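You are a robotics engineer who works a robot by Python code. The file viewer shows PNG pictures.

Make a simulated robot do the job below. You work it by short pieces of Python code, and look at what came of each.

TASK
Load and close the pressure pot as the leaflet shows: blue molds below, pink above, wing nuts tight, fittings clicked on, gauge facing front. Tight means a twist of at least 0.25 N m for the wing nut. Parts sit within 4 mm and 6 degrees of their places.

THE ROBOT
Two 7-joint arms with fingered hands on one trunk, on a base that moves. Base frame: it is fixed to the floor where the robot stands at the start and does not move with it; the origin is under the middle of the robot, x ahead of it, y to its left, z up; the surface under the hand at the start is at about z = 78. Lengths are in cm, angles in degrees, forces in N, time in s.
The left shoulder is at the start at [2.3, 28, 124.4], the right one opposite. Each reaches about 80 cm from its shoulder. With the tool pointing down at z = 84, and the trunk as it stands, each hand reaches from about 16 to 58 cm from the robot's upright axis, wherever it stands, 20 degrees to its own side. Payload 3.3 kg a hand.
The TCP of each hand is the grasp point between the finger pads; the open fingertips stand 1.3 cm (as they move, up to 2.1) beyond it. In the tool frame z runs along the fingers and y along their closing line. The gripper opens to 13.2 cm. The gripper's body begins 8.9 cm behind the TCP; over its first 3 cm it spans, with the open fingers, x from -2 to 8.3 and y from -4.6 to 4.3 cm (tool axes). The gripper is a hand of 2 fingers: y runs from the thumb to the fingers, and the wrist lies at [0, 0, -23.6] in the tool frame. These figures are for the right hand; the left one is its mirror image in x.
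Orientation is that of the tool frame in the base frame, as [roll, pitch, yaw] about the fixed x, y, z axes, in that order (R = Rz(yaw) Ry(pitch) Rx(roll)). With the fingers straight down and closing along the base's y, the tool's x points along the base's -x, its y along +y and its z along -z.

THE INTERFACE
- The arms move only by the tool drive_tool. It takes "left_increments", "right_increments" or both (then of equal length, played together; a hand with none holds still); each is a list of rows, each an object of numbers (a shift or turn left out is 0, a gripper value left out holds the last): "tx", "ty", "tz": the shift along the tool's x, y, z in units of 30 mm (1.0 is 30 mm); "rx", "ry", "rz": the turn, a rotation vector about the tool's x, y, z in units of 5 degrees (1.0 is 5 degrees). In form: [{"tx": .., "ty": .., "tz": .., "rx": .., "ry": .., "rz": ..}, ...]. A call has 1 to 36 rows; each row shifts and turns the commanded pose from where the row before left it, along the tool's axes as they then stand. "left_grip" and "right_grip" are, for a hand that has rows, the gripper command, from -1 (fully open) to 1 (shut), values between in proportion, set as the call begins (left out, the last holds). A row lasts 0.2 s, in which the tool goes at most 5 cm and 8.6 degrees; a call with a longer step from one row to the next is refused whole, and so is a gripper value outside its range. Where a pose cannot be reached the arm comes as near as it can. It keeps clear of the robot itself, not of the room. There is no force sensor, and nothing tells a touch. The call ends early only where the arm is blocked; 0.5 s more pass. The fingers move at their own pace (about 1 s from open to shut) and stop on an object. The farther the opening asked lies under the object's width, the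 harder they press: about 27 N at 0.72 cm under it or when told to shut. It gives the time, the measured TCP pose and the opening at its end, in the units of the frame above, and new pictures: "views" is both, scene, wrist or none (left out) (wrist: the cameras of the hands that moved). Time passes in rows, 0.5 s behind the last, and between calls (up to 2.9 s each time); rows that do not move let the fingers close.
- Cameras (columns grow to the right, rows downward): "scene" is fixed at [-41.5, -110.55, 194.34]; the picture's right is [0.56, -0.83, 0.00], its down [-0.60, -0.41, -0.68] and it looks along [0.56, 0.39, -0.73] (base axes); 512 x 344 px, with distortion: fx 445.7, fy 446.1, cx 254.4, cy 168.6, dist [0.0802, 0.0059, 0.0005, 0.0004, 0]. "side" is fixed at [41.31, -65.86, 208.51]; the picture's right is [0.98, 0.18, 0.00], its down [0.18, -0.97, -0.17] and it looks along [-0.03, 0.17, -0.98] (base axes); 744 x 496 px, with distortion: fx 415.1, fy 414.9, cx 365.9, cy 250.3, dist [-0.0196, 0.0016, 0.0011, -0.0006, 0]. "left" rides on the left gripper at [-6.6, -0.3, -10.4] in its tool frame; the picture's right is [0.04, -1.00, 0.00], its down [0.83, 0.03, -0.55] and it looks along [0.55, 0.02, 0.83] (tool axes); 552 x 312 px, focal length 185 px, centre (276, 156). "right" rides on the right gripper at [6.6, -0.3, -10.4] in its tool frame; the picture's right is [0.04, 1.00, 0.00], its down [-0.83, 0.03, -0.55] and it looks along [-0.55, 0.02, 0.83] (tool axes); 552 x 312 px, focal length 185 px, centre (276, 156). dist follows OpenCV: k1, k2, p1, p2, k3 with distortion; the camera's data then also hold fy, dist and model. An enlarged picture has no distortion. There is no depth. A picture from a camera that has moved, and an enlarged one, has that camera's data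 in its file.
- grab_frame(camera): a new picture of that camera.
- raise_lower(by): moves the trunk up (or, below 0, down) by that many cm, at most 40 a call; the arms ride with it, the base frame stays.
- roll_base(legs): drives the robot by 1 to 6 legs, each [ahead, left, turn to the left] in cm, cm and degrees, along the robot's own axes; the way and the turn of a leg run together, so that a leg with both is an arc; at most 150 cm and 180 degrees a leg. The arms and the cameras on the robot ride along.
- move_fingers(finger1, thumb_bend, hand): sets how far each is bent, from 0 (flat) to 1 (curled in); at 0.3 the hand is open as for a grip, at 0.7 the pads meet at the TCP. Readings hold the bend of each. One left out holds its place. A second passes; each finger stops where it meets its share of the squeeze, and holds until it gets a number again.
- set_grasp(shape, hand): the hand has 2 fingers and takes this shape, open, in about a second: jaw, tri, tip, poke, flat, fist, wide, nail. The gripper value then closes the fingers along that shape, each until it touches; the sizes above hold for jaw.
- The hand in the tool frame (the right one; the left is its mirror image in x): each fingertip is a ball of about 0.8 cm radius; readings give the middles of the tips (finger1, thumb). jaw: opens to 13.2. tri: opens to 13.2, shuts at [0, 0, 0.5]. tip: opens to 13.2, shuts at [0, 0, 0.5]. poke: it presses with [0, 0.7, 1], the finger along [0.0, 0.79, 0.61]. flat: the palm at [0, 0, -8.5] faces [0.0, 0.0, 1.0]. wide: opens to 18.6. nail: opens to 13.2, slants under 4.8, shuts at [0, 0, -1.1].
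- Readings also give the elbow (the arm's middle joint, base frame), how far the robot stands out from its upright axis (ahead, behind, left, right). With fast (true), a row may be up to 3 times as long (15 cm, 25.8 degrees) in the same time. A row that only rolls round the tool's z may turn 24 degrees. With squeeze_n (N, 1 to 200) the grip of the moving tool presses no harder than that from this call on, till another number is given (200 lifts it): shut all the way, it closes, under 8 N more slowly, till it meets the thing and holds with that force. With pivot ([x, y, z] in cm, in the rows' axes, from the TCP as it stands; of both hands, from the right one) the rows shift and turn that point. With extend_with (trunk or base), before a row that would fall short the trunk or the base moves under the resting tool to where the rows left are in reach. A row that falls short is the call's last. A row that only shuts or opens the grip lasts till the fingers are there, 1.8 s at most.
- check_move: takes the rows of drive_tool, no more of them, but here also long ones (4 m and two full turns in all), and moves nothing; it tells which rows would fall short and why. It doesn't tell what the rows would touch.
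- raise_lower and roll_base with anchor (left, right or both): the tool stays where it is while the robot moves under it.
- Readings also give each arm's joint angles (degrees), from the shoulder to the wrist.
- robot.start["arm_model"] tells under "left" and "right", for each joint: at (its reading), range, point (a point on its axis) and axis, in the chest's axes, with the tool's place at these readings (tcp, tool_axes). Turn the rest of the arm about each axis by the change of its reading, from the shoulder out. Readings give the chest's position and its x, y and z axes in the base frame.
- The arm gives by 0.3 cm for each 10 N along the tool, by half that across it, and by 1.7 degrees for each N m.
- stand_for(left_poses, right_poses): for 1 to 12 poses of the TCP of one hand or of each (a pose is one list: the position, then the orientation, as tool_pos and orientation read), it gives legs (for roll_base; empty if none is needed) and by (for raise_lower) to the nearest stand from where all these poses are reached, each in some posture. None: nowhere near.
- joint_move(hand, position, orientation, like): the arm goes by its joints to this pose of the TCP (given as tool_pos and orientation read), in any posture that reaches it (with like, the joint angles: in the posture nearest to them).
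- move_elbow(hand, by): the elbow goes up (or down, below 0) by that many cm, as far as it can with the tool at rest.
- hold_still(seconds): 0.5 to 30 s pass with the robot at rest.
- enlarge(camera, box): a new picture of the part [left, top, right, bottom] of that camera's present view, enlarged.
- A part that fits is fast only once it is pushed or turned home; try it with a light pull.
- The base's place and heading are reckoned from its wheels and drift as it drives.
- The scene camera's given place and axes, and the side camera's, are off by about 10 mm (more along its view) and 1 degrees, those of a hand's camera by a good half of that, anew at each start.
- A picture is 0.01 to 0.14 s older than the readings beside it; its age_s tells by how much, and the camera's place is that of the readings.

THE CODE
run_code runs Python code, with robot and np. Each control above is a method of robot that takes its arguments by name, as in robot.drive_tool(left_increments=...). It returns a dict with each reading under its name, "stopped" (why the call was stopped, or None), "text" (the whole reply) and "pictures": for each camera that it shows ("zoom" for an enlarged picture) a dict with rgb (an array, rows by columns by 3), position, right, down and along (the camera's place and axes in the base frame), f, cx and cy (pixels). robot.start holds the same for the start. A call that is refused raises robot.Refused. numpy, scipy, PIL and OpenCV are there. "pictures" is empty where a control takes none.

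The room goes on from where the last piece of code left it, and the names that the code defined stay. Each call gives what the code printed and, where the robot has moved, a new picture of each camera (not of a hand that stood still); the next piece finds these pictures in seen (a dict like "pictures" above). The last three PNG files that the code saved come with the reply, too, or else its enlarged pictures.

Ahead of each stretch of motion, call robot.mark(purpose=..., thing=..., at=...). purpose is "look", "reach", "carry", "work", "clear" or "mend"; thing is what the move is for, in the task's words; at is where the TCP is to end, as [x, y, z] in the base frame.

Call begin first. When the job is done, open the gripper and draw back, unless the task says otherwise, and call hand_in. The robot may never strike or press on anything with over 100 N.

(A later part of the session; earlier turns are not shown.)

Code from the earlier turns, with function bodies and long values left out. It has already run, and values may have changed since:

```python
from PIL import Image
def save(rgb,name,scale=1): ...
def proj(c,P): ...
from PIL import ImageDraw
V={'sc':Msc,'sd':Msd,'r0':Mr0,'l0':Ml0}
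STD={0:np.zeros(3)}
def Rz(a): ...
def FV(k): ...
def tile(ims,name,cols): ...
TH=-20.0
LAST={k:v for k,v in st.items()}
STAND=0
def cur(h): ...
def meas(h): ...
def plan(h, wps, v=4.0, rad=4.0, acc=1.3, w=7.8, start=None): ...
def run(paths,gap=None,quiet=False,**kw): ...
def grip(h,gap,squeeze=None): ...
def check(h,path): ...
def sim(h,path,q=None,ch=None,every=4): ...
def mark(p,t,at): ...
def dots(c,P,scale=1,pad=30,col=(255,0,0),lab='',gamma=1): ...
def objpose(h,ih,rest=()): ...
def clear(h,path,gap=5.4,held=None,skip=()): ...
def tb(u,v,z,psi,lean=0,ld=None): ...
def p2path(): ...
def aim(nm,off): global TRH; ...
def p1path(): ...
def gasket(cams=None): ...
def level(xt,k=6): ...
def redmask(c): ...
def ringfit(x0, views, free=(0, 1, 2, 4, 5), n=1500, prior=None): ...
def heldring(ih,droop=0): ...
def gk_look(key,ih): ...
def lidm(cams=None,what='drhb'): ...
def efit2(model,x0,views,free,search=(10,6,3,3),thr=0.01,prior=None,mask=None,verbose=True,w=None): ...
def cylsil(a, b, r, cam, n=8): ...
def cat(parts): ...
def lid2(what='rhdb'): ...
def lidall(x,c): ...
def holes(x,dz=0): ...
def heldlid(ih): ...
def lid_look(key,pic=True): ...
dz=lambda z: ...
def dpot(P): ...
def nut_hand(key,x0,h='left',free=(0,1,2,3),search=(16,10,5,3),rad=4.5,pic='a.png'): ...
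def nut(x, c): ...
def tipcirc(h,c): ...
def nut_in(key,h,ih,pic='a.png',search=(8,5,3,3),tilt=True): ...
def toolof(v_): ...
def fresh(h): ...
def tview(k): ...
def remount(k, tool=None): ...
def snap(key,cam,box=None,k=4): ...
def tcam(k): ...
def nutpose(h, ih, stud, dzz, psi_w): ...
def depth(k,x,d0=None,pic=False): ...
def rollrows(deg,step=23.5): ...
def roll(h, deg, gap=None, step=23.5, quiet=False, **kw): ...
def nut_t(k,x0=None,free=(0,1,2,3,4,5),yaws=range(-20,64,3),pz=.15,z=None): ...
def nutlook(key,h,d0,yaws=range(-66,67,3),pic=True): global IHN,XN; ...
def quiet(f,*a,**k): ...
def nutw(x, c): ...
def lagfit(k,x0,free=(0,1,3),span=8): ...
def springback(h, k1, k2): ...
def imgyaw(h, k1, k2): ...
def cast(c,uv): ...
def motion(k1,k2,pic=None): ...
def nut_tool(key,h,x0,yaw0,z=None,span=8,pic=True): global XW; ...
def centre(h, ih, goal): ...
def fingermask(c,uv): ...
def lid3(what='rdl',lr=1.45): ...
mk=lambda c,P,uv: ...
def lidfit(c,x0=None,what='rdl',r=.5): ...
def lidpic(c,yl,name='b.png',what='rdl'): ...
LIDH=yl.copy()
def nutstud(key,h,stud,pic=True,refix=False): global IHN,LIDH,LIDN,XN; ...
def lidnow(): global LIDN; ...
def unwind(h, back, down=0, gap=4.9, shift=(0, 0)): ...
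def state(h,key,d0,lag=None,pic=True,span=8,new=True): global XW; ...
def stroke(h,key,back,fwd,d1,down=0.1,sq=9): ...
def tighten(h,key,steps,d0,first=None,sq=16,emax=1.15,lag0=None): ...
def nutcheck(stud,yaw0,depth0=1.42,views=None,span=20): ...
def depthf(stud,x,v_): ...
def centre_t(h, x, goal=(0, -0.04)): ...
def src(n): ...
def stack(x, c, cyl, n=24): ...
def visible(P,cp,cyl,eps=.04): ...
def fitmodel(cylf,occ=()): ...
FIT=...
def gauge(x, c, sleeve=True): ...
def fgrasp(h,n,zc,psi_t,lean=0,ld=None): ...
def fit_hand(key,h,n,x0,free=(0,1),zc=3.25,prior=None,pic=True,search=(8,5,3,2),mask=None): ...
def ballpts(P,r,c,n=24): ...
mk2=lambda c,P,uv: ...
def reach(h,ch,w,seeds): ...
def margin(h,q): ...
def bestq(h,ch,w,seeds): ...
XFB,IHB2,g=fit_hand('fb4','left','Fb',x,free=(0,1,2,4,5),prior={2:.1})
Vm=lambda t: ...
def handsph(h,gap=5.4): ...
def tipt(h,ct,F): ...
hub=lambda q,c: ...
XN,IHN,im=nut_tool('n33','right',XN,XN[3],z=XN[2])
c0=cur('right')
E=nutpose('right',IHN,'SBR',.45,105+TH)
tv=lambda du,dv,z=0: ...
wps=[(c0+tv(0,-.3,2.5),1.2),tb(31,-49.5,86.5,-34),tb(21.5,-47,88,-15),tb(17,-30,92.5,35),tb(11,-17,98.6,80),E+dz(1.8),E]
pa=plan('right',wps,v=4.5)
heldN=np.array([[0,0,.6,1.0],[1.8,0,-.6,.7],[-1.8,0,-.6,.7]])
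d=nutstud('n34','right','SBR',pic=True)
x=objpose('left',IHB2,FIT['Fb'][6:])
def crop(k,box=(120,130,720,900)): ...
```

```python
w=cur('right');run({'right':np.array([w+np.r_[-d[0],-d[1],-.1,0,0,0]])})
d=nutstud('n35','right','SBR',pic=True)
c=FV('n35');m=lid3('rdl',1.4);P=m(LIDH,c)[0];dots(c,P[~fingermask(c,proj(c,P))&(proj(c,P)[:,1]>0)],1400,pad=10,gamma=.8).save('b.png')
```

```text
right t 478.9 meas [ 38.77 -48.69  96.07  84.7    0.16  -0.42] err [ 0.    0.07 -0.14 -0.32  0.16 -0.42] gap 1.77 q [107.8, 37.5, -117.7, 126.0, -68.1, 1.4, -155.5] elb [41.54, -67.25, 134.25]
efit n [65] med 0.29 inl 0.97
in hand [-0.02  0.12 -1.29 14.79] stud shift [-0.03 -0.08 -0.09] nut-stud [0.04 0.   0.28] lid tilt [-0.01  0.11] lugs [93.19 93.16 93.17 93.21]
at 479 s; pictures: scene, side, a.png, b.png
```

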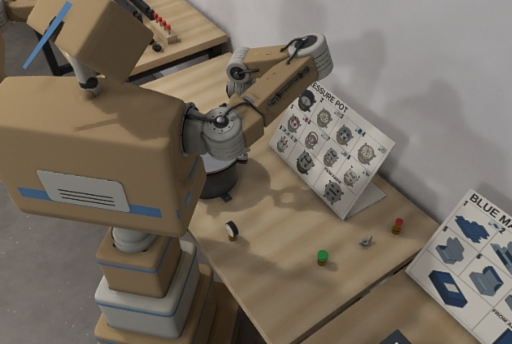

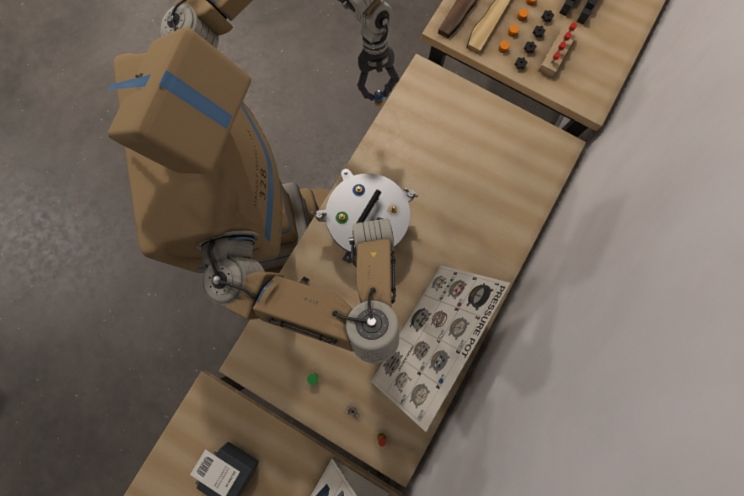

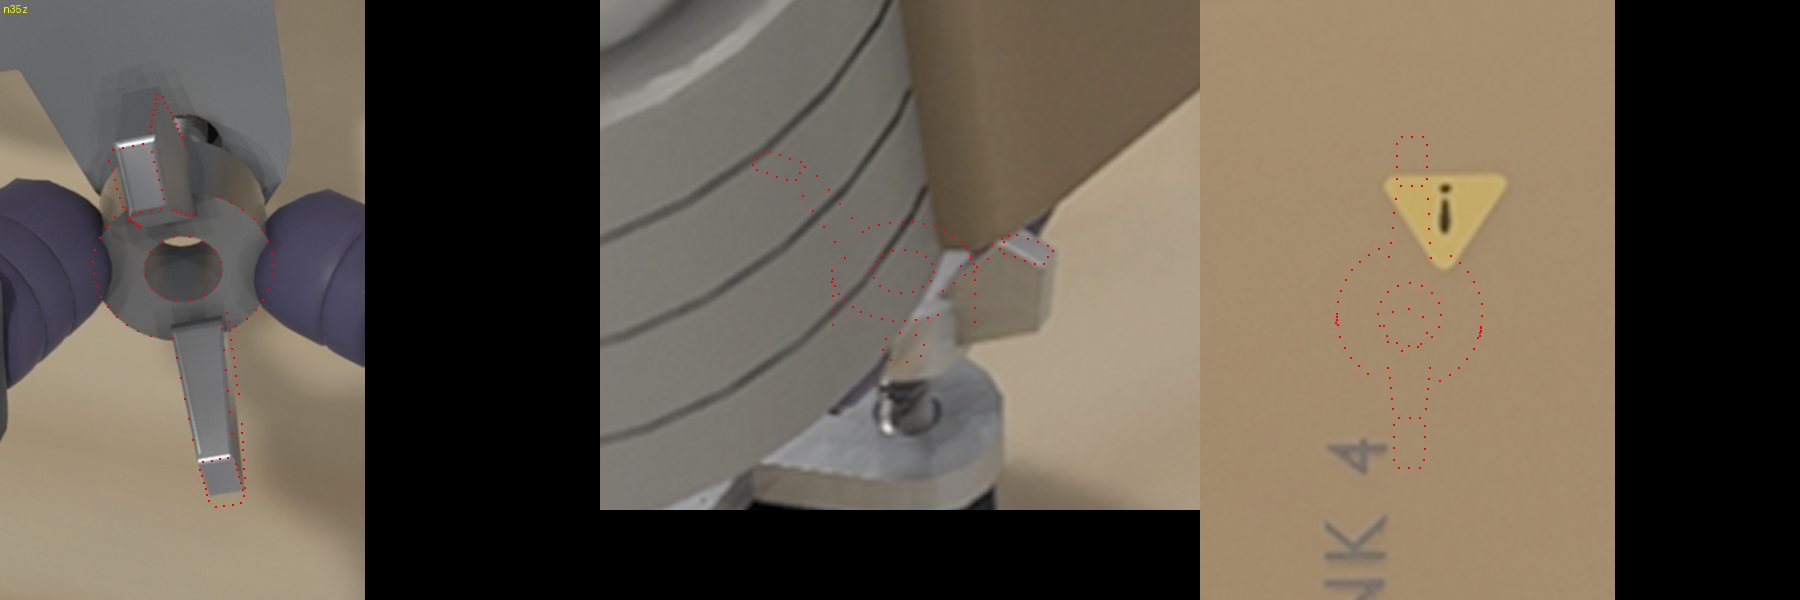

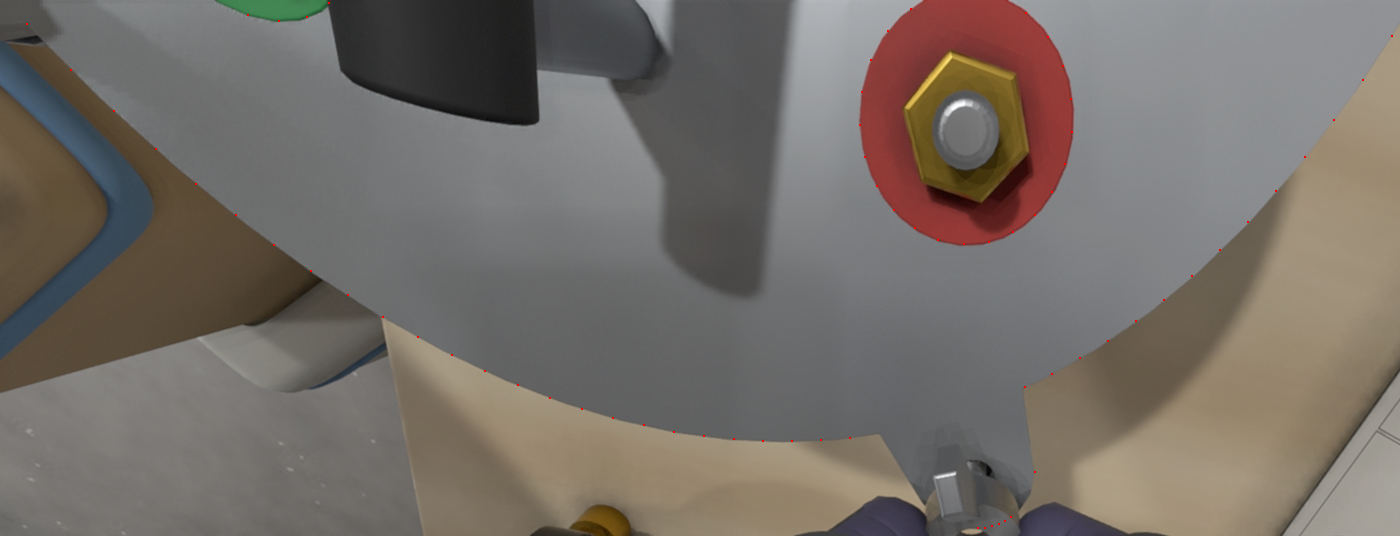

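```python
mark('work','wing nut',cur('right')+dz(-1.7))
w=cur('right');run({'right':np.array([w+[-.02,0,-.4,0,0,0],w+[-.04,0,-.85,0,0,0],w+[-.04,0,-1.22,0,0,0]])})
XW=XN.copy();dd,lag,e=state('right','n36',.9,XN[3])
XN,IHN,im=nut_tool('n36b','right',XN,XN[3],pic=False)
```

```text
right t 479.9 meas [ 38.67 -48.72  94.91  84.7    0.17  -0.32] err [-0.06  0.04 -0.08 -0.32  0.17 -0.32] gap 1.77 q [105.9, 37.2, -118.3, 125.2, -67.3, -0.6, -156.0] elb [41.6, -67.66, 133.4]
n36 hand 84.7 give -0.32 lag 13.9 nut 98.6 depth 0.941 xy [-0.04  0.11] gap 1.77 z 94.91 q7 -156.0
n36b in hand [ 0.02  0.12 -1.31 14.04]
at 480 s; pictures: scene, right, side, a.png
```

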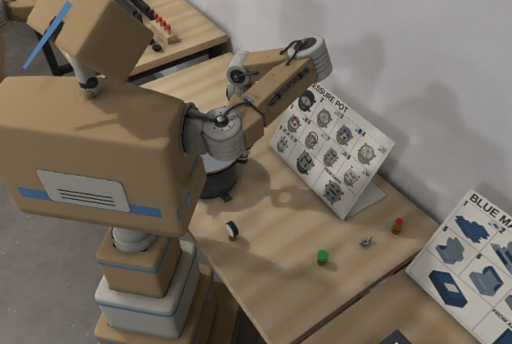

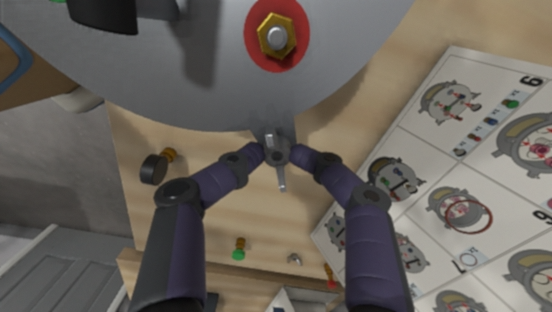

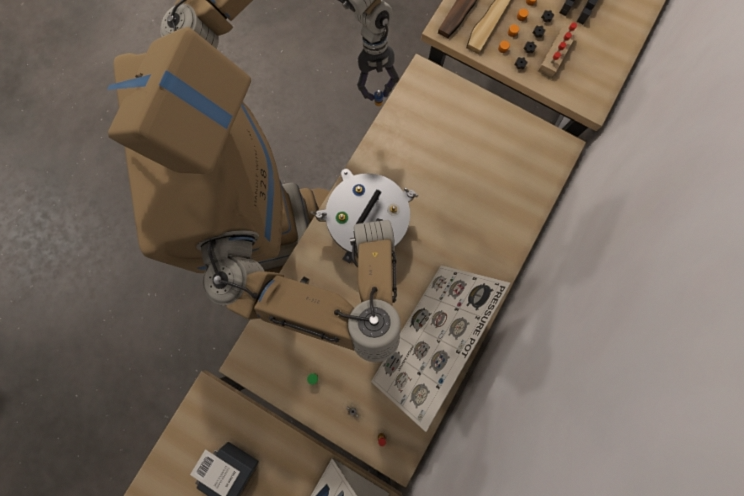

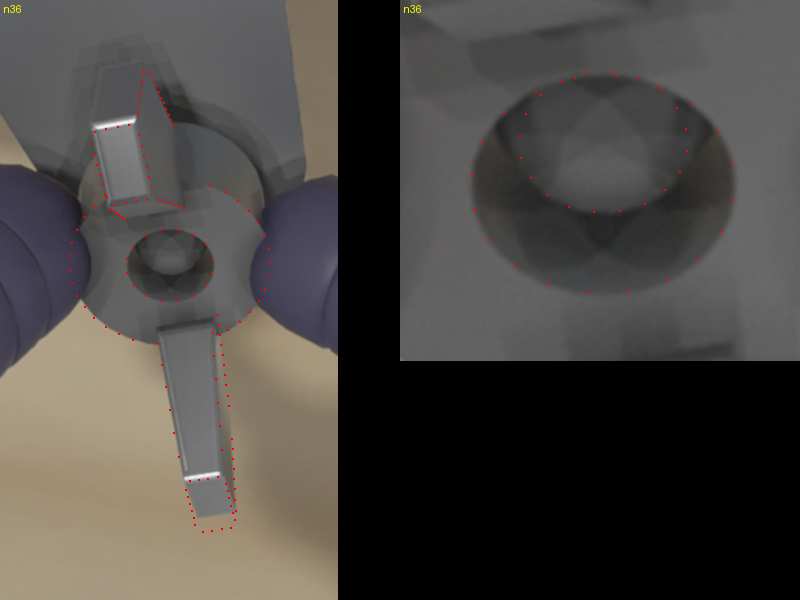

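```python
NUT0=84.7+13.9
roll('right',315,squeeze_n=9,quiet=True)
dd,lag,e=state('right','n37',1.01)
print('turned',NUT0-(meas('right')[3]+lag))
```

```text
n37 hand -230.1 give -0.12 lag 21.4 nut -208.7 depth 1.026 xy [-0.02  0.09] gap 1.45 z 94.86 q7 158.7
turned 307.3130657445386
at 483 s; pictures: scene, right, side, a.png
```

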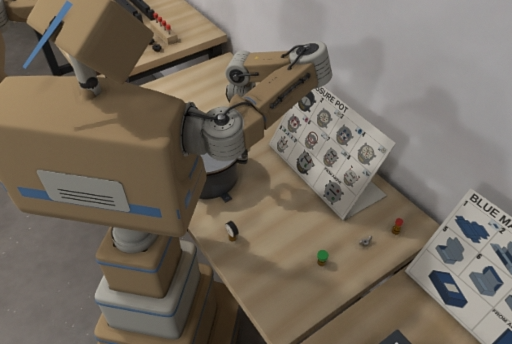

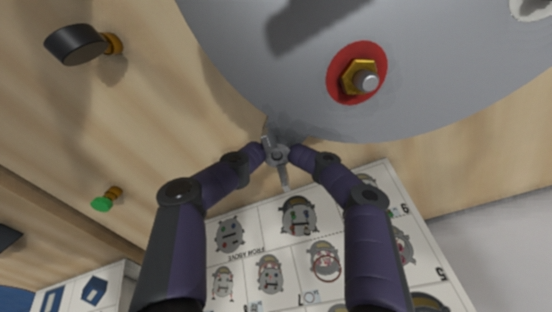

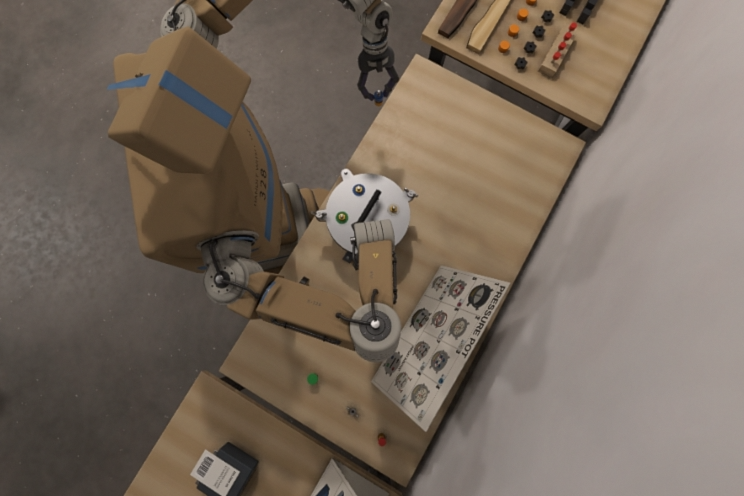

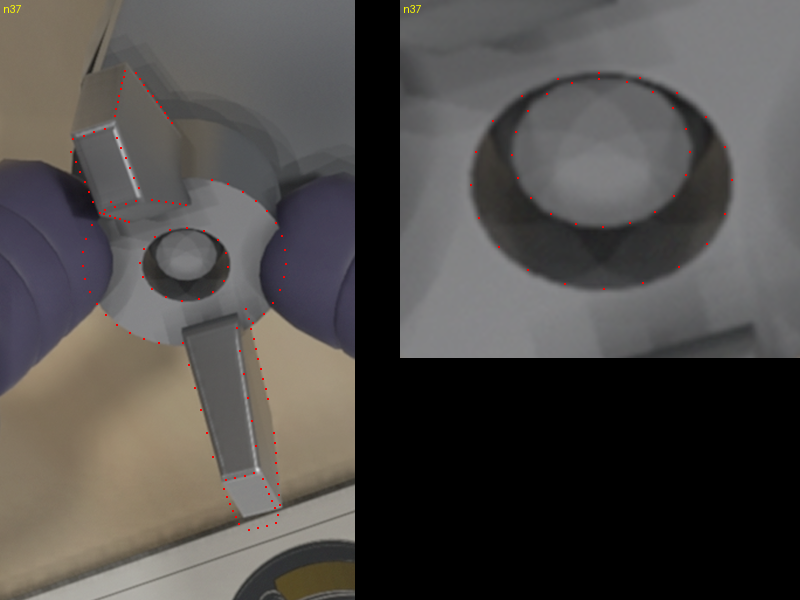

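```python
ACC=307.3
def stroke2(h,key,back,fwd,down=0.1,sq=9):
    global ACC,LAG
    l0=(LAG-back+90)%180-90;assert abs(l0)<=60,l0
    unwind(h,back,down);roll(h,fwd,gap=0,squeeze_n=sq,quiet=True)
    dd,LAG,e=state(h,key,D0+(ACC+fwd-10)/360*.125);ACC+=fwd-(LAG-l0)
    print('  regrip lag %.1f, total %.0f, expected depth %.3f'%(l0,ACC,D0+ACC/360*.125));return dd,LAG,e
LAG=lag;D0=.915
stroke2('right','n38',324,324,down=.1)
```

```text
n38 hand -230.2 give -0.22 lag 54.9 nut -175.3 depth 1.124 xy [0.05 0.11] gap 1.77 z 94.76 q7 158.5
  regrip lag 57.4, total 634, expected depth 1.135
at 493 s; pictures: scene, right, side, a.png
```

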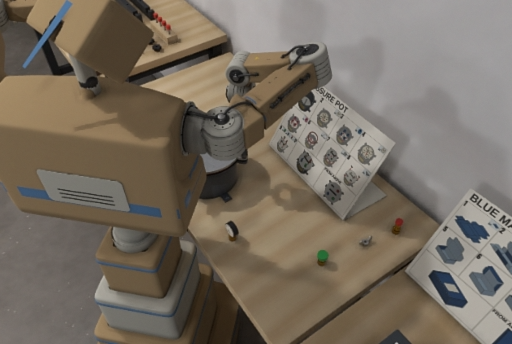

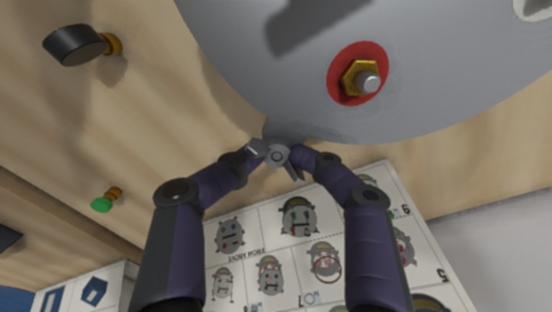

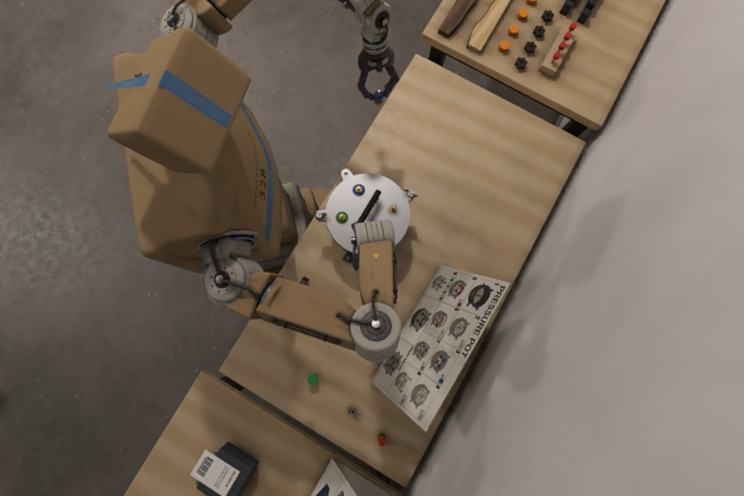

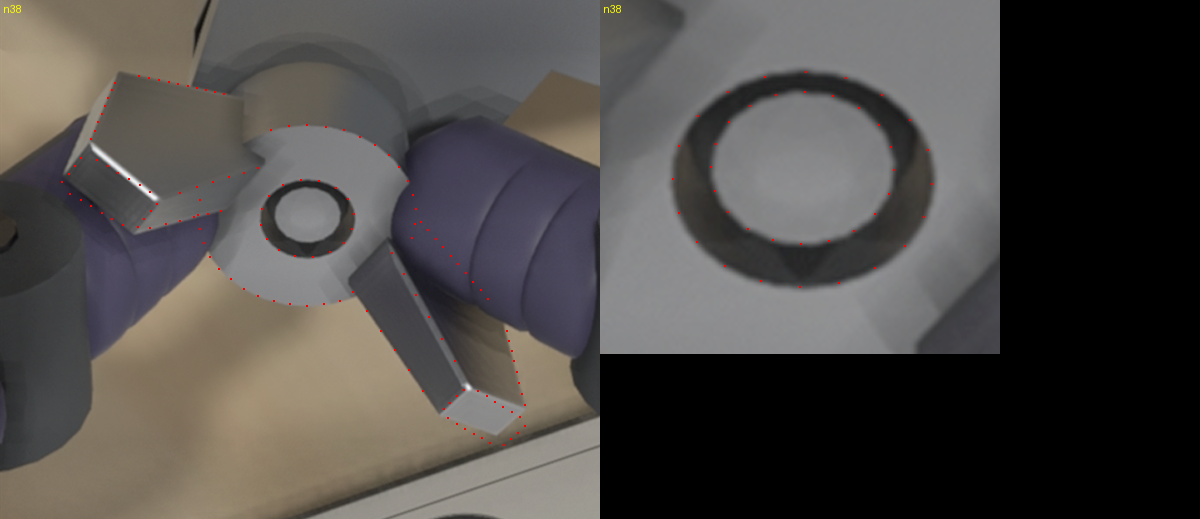

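```python
D0=.905
stroke2('right','n39',286,286,down=.1)
```

```text
n39 hand -229.8 give 0.18 lag -16.2 nut -246.0 depth 1.212 xy [0.07 0.07] gap 1.6 z 94.74 q7 158.3
  regrip lag -51.1, total 885, expected depth 1.212
at 502 s; pictures: scene, side, a.png
```

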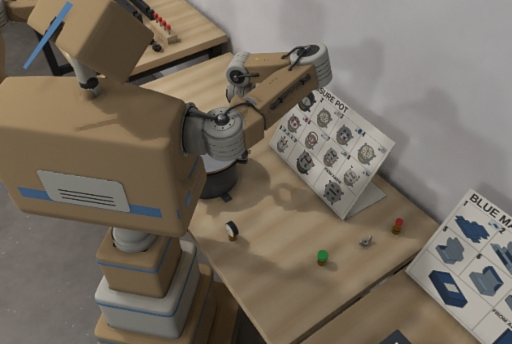

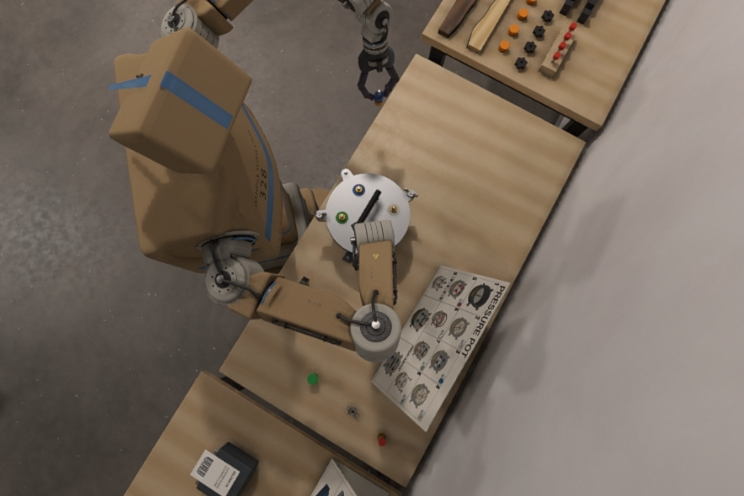

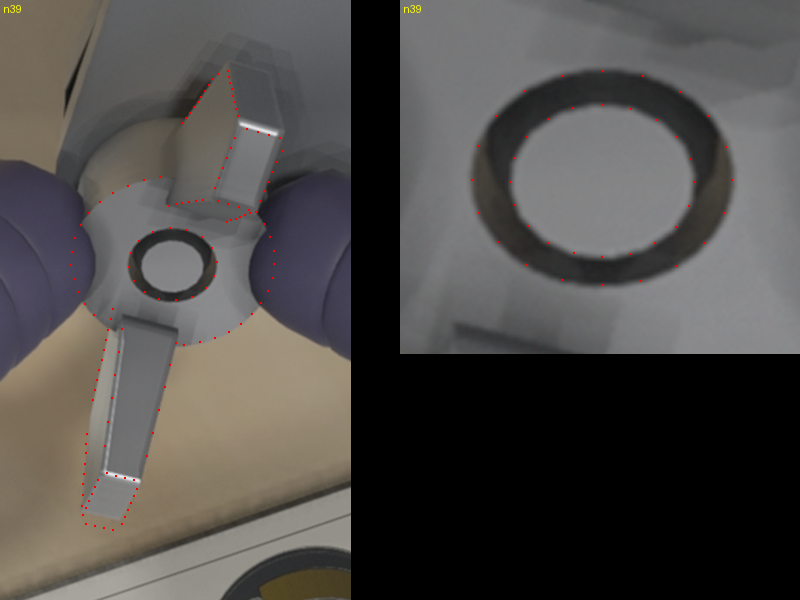

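```python
stroke2('right','n3a',323,330,down=.08,sq=11)
print(LAST["right joints allow a turn about the tool's z of"])
```

```text
n3a hand -237.0 give -0.02 lag 24.8 nut -212.2 depth 1.325 xy [0.06 0.02] gap 1.44 z 94.59 q7 165.1
  regrip lag 20.8, total 1211, expected depth 1.325
[10.0, -340.0]
at 512 s; pictures: scene, right, side, a.png
```

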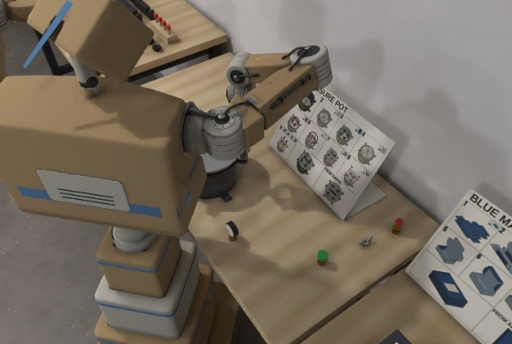

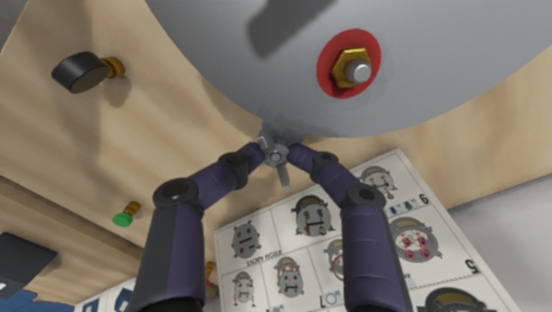

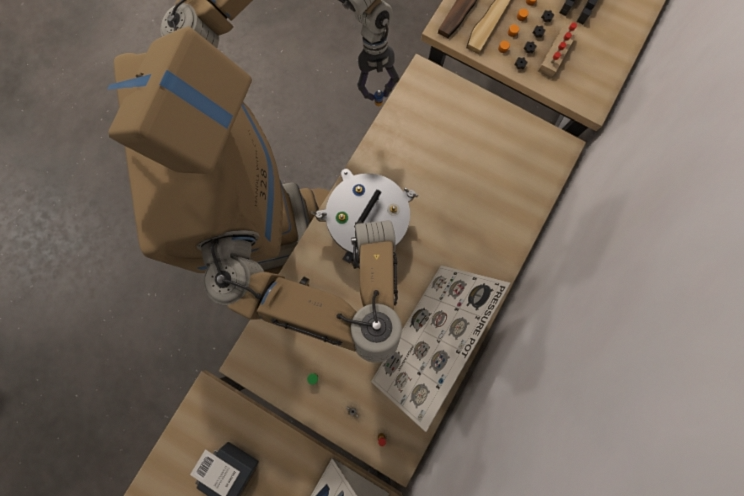

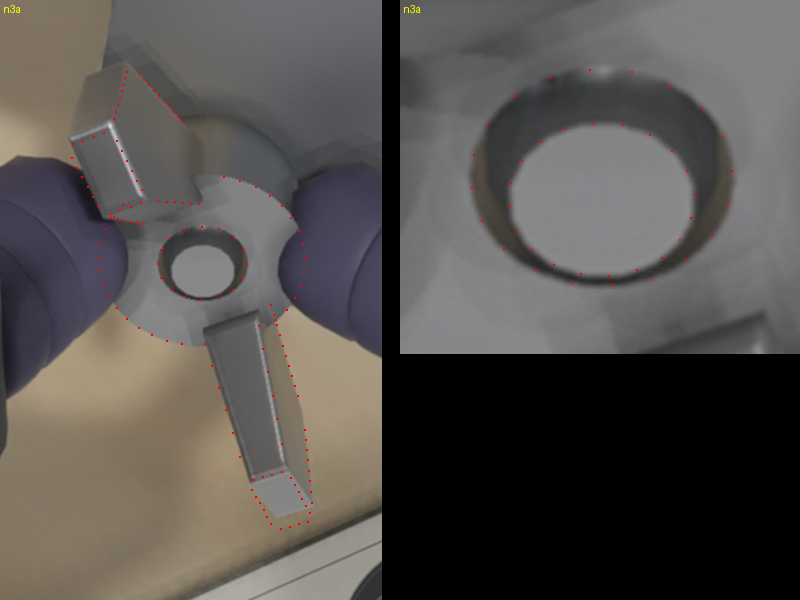

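```python
stroke2('right','n3b',329,165,down=0.0,sq=11)
```

```text
n3b hand -73.3 give -0.32 lag 55.0 nut -18.3 depth 1.369 xy [ 0.06 -0.01] gap 1.64 z 94.59 q7 2.3
  regrip lag 55.8, total 1377, expected depth 1.383
at 521 s; pictures: scene, right, side, a.png
```

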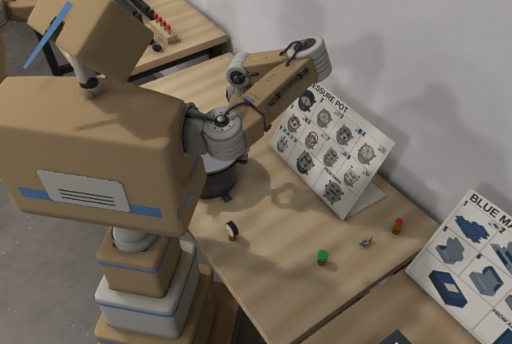

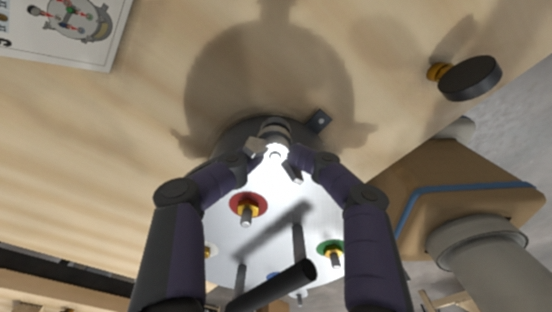

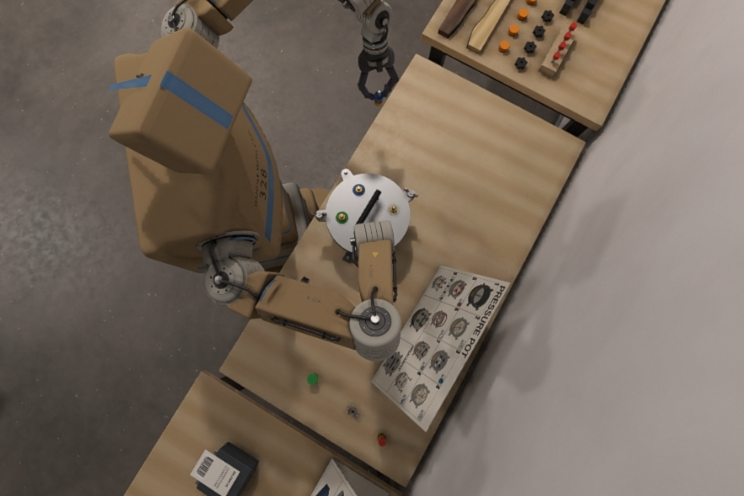

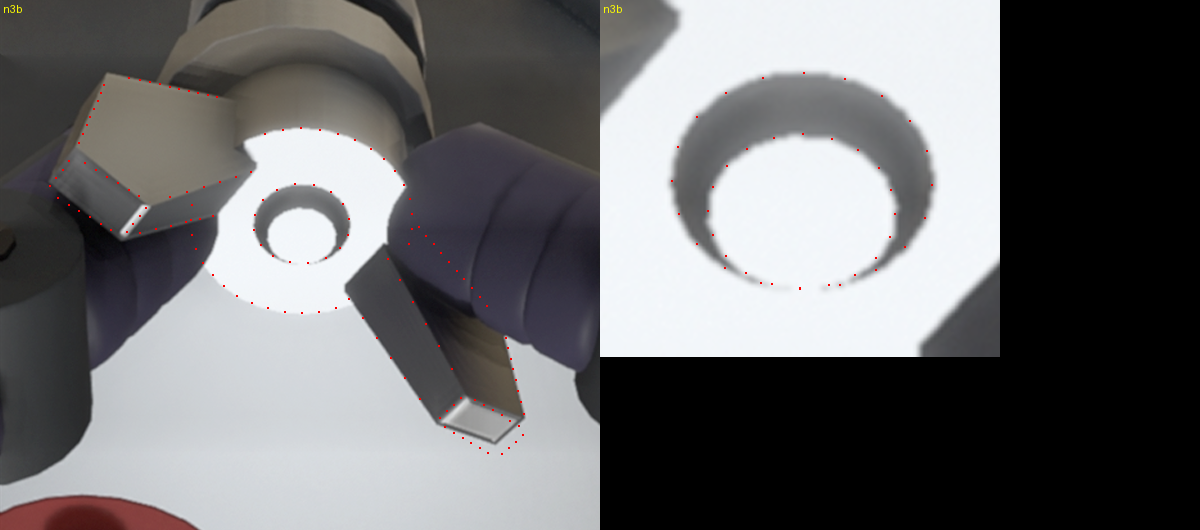

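```python
def creep(h,key,step,n,lagmax,emax=.7):
    global ACC,LAG
    for i in range(n):
        roll(h,step,quiet=True);l0=LAG;dd,LAG,e=state(h,key+str(i),D0+(ACC+step)/360*.125,LAG+step/2,span=step/2+3);ACC+=step-(LAG-l0);print('   total %.1f'%ACC)
        if LAG>lagmax or e>emax: return True
    return False
creep('right','n3c',10,9,57.2)
```

```text
n3c0 hand -83.0 give -0.02 lag 55.2 nut -27.8 depth 1.377 xy [ 0.06 -0.02] gap 1.62 z 94.6 q7 11.8
   total 1386.5
n3c1 hand -93.1 give -0.12 lag 55.2 nut -37.9 depth 1.379 xy [ 0.06 -0.  ] gap 1.62 z 94.58 q7 21.9
   total 1396.5
n3c2 hand -102.8 give 0.18 lag 54.8 nut -48.0 depth 1.386 xy [0.07 0.01] gap 1.62 z 94.58 q7 31.7
   total 1406.9
n3c3 hand -113.2 give -0.22 lag 54.8 nut -58.4 depth 1.393 xy [0.08 0.01] gap 1.61 z 94.61 q7 41.9
   total 1416.9
n3c4 hand -122.9 give 0.08 lag 55.5 nut -67.4 depth 1.398 xy [ 0.08 -0.  ] gap 1.6 z 94.59 q7 52.0
   total 1426.2
n3c5 hand -132.8 give 0.18 lag 57.8 nut -75.0 depth 1.408 xy [ 0.12 -0.04] gap 1.14 z 94.7 q7 61.7
   total 1433.9
at 530 s; pictures: scene, right, left, side, a.png
```

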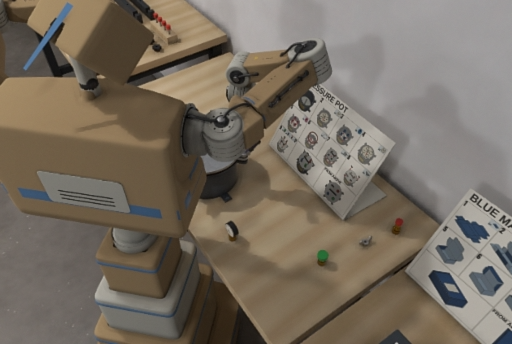

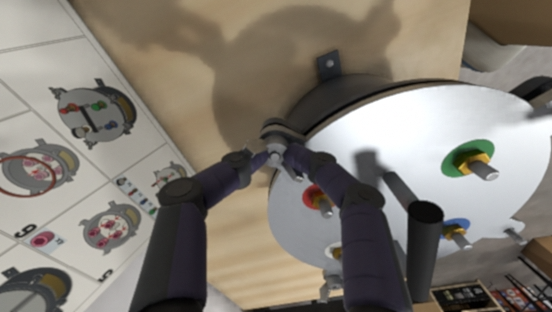

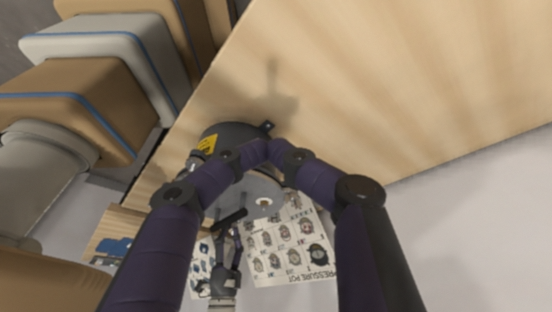

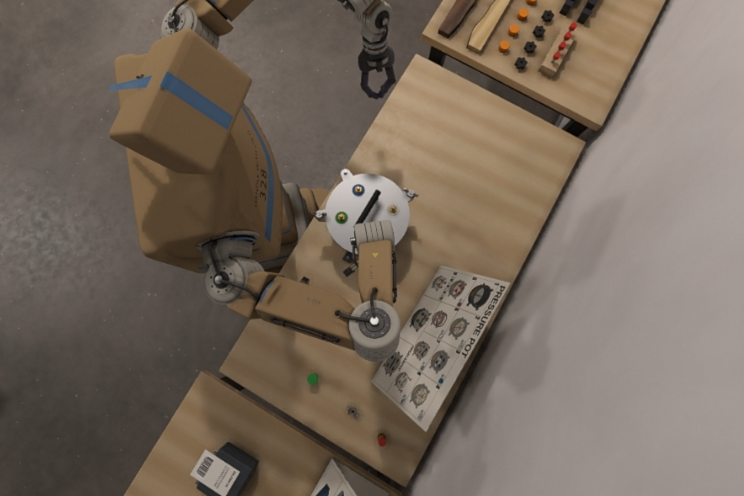

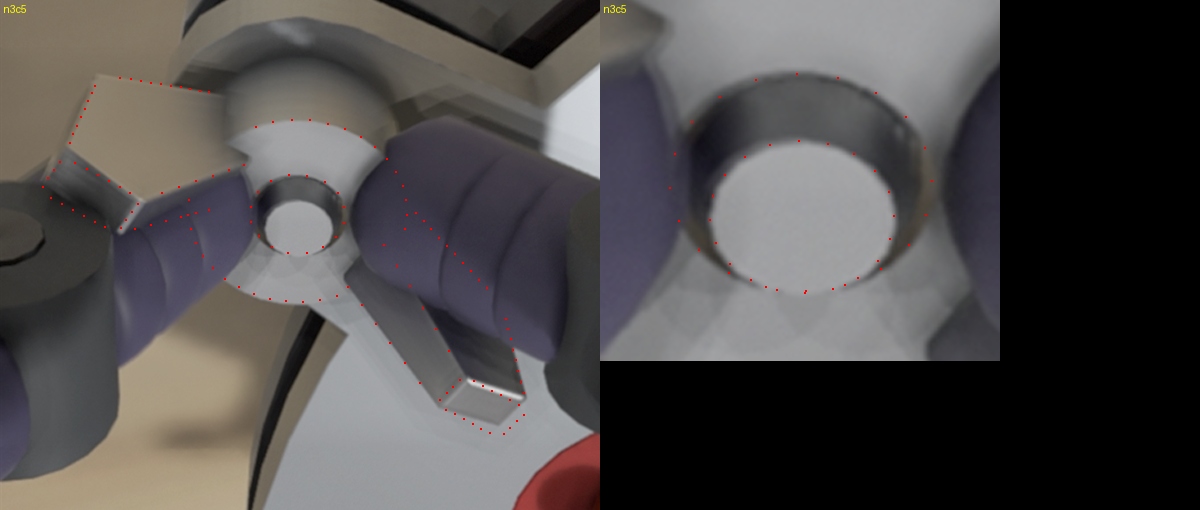

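```python
print(LAST['text'])
r=robot.grab_frame(camera='left');print(r['text'])
for k in('scene','side','left','right'):
    snap('m_'+k,k,None,3 if k!='side' else 2.6)
save(V['m_side']['rgb'],'a.png');save(V['m_scene']['rgb'],'b.png');save(V['m_left']['rgb'],'c.png')
```

```text
time_s: 529.2
left_tool_pos: [32.44, -4.38, 104.43]
left_orientation: [-179.9, -17.1, -65.1]
left_finger_gap: 0.4
left_shape: jaw
left_bend: [0.69, 0.69]
left_fingertips: [[0.01, 1.06, 0.52], [0.06, -1.04, 0.46]]
left_joint angles: [109.3, 30.8, -106.9, 92.4, -65.8, 23.0, -23.2]
left_elbow: [8.66, 10.38, 135.55]
right_tool_pos: [38.79, -48.63, 94.7]
right_orientation: [179.8, -0.1, -132.8]
right_finger_gap: 1.14
right_shape: jaw
right_bend: [0.68, 0.66]
right_fingertips: [[-0.03, 1.19, 0.52], [0.03, -1.28, 0.4]]
right_joint angles: [104.7, 37.4, -116.6, 125.2, -68.9, -0.9, 61.7]
right_elbow: [41.71, -67.02, 132.75]
right joints allow a turn about the tool's z of: [110.0, -230.0]
trunk travel left (down, up): [-56.3, 19.8]
robot x, y, heading: [-0.03, -38.07, 23.9]
stands out: [49.0, 28.7, 47.6, 50.7]
chest position: [0.61, -37.63, 127.76]
chest axes: [[0.9142, 0.4049, -0.0135], [-0.405, 0.9143, 0.0003], [0.0125, 0.0052, 0.9999]]
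taken
at 531 s; pictures: a.png, b.png, c.png
```

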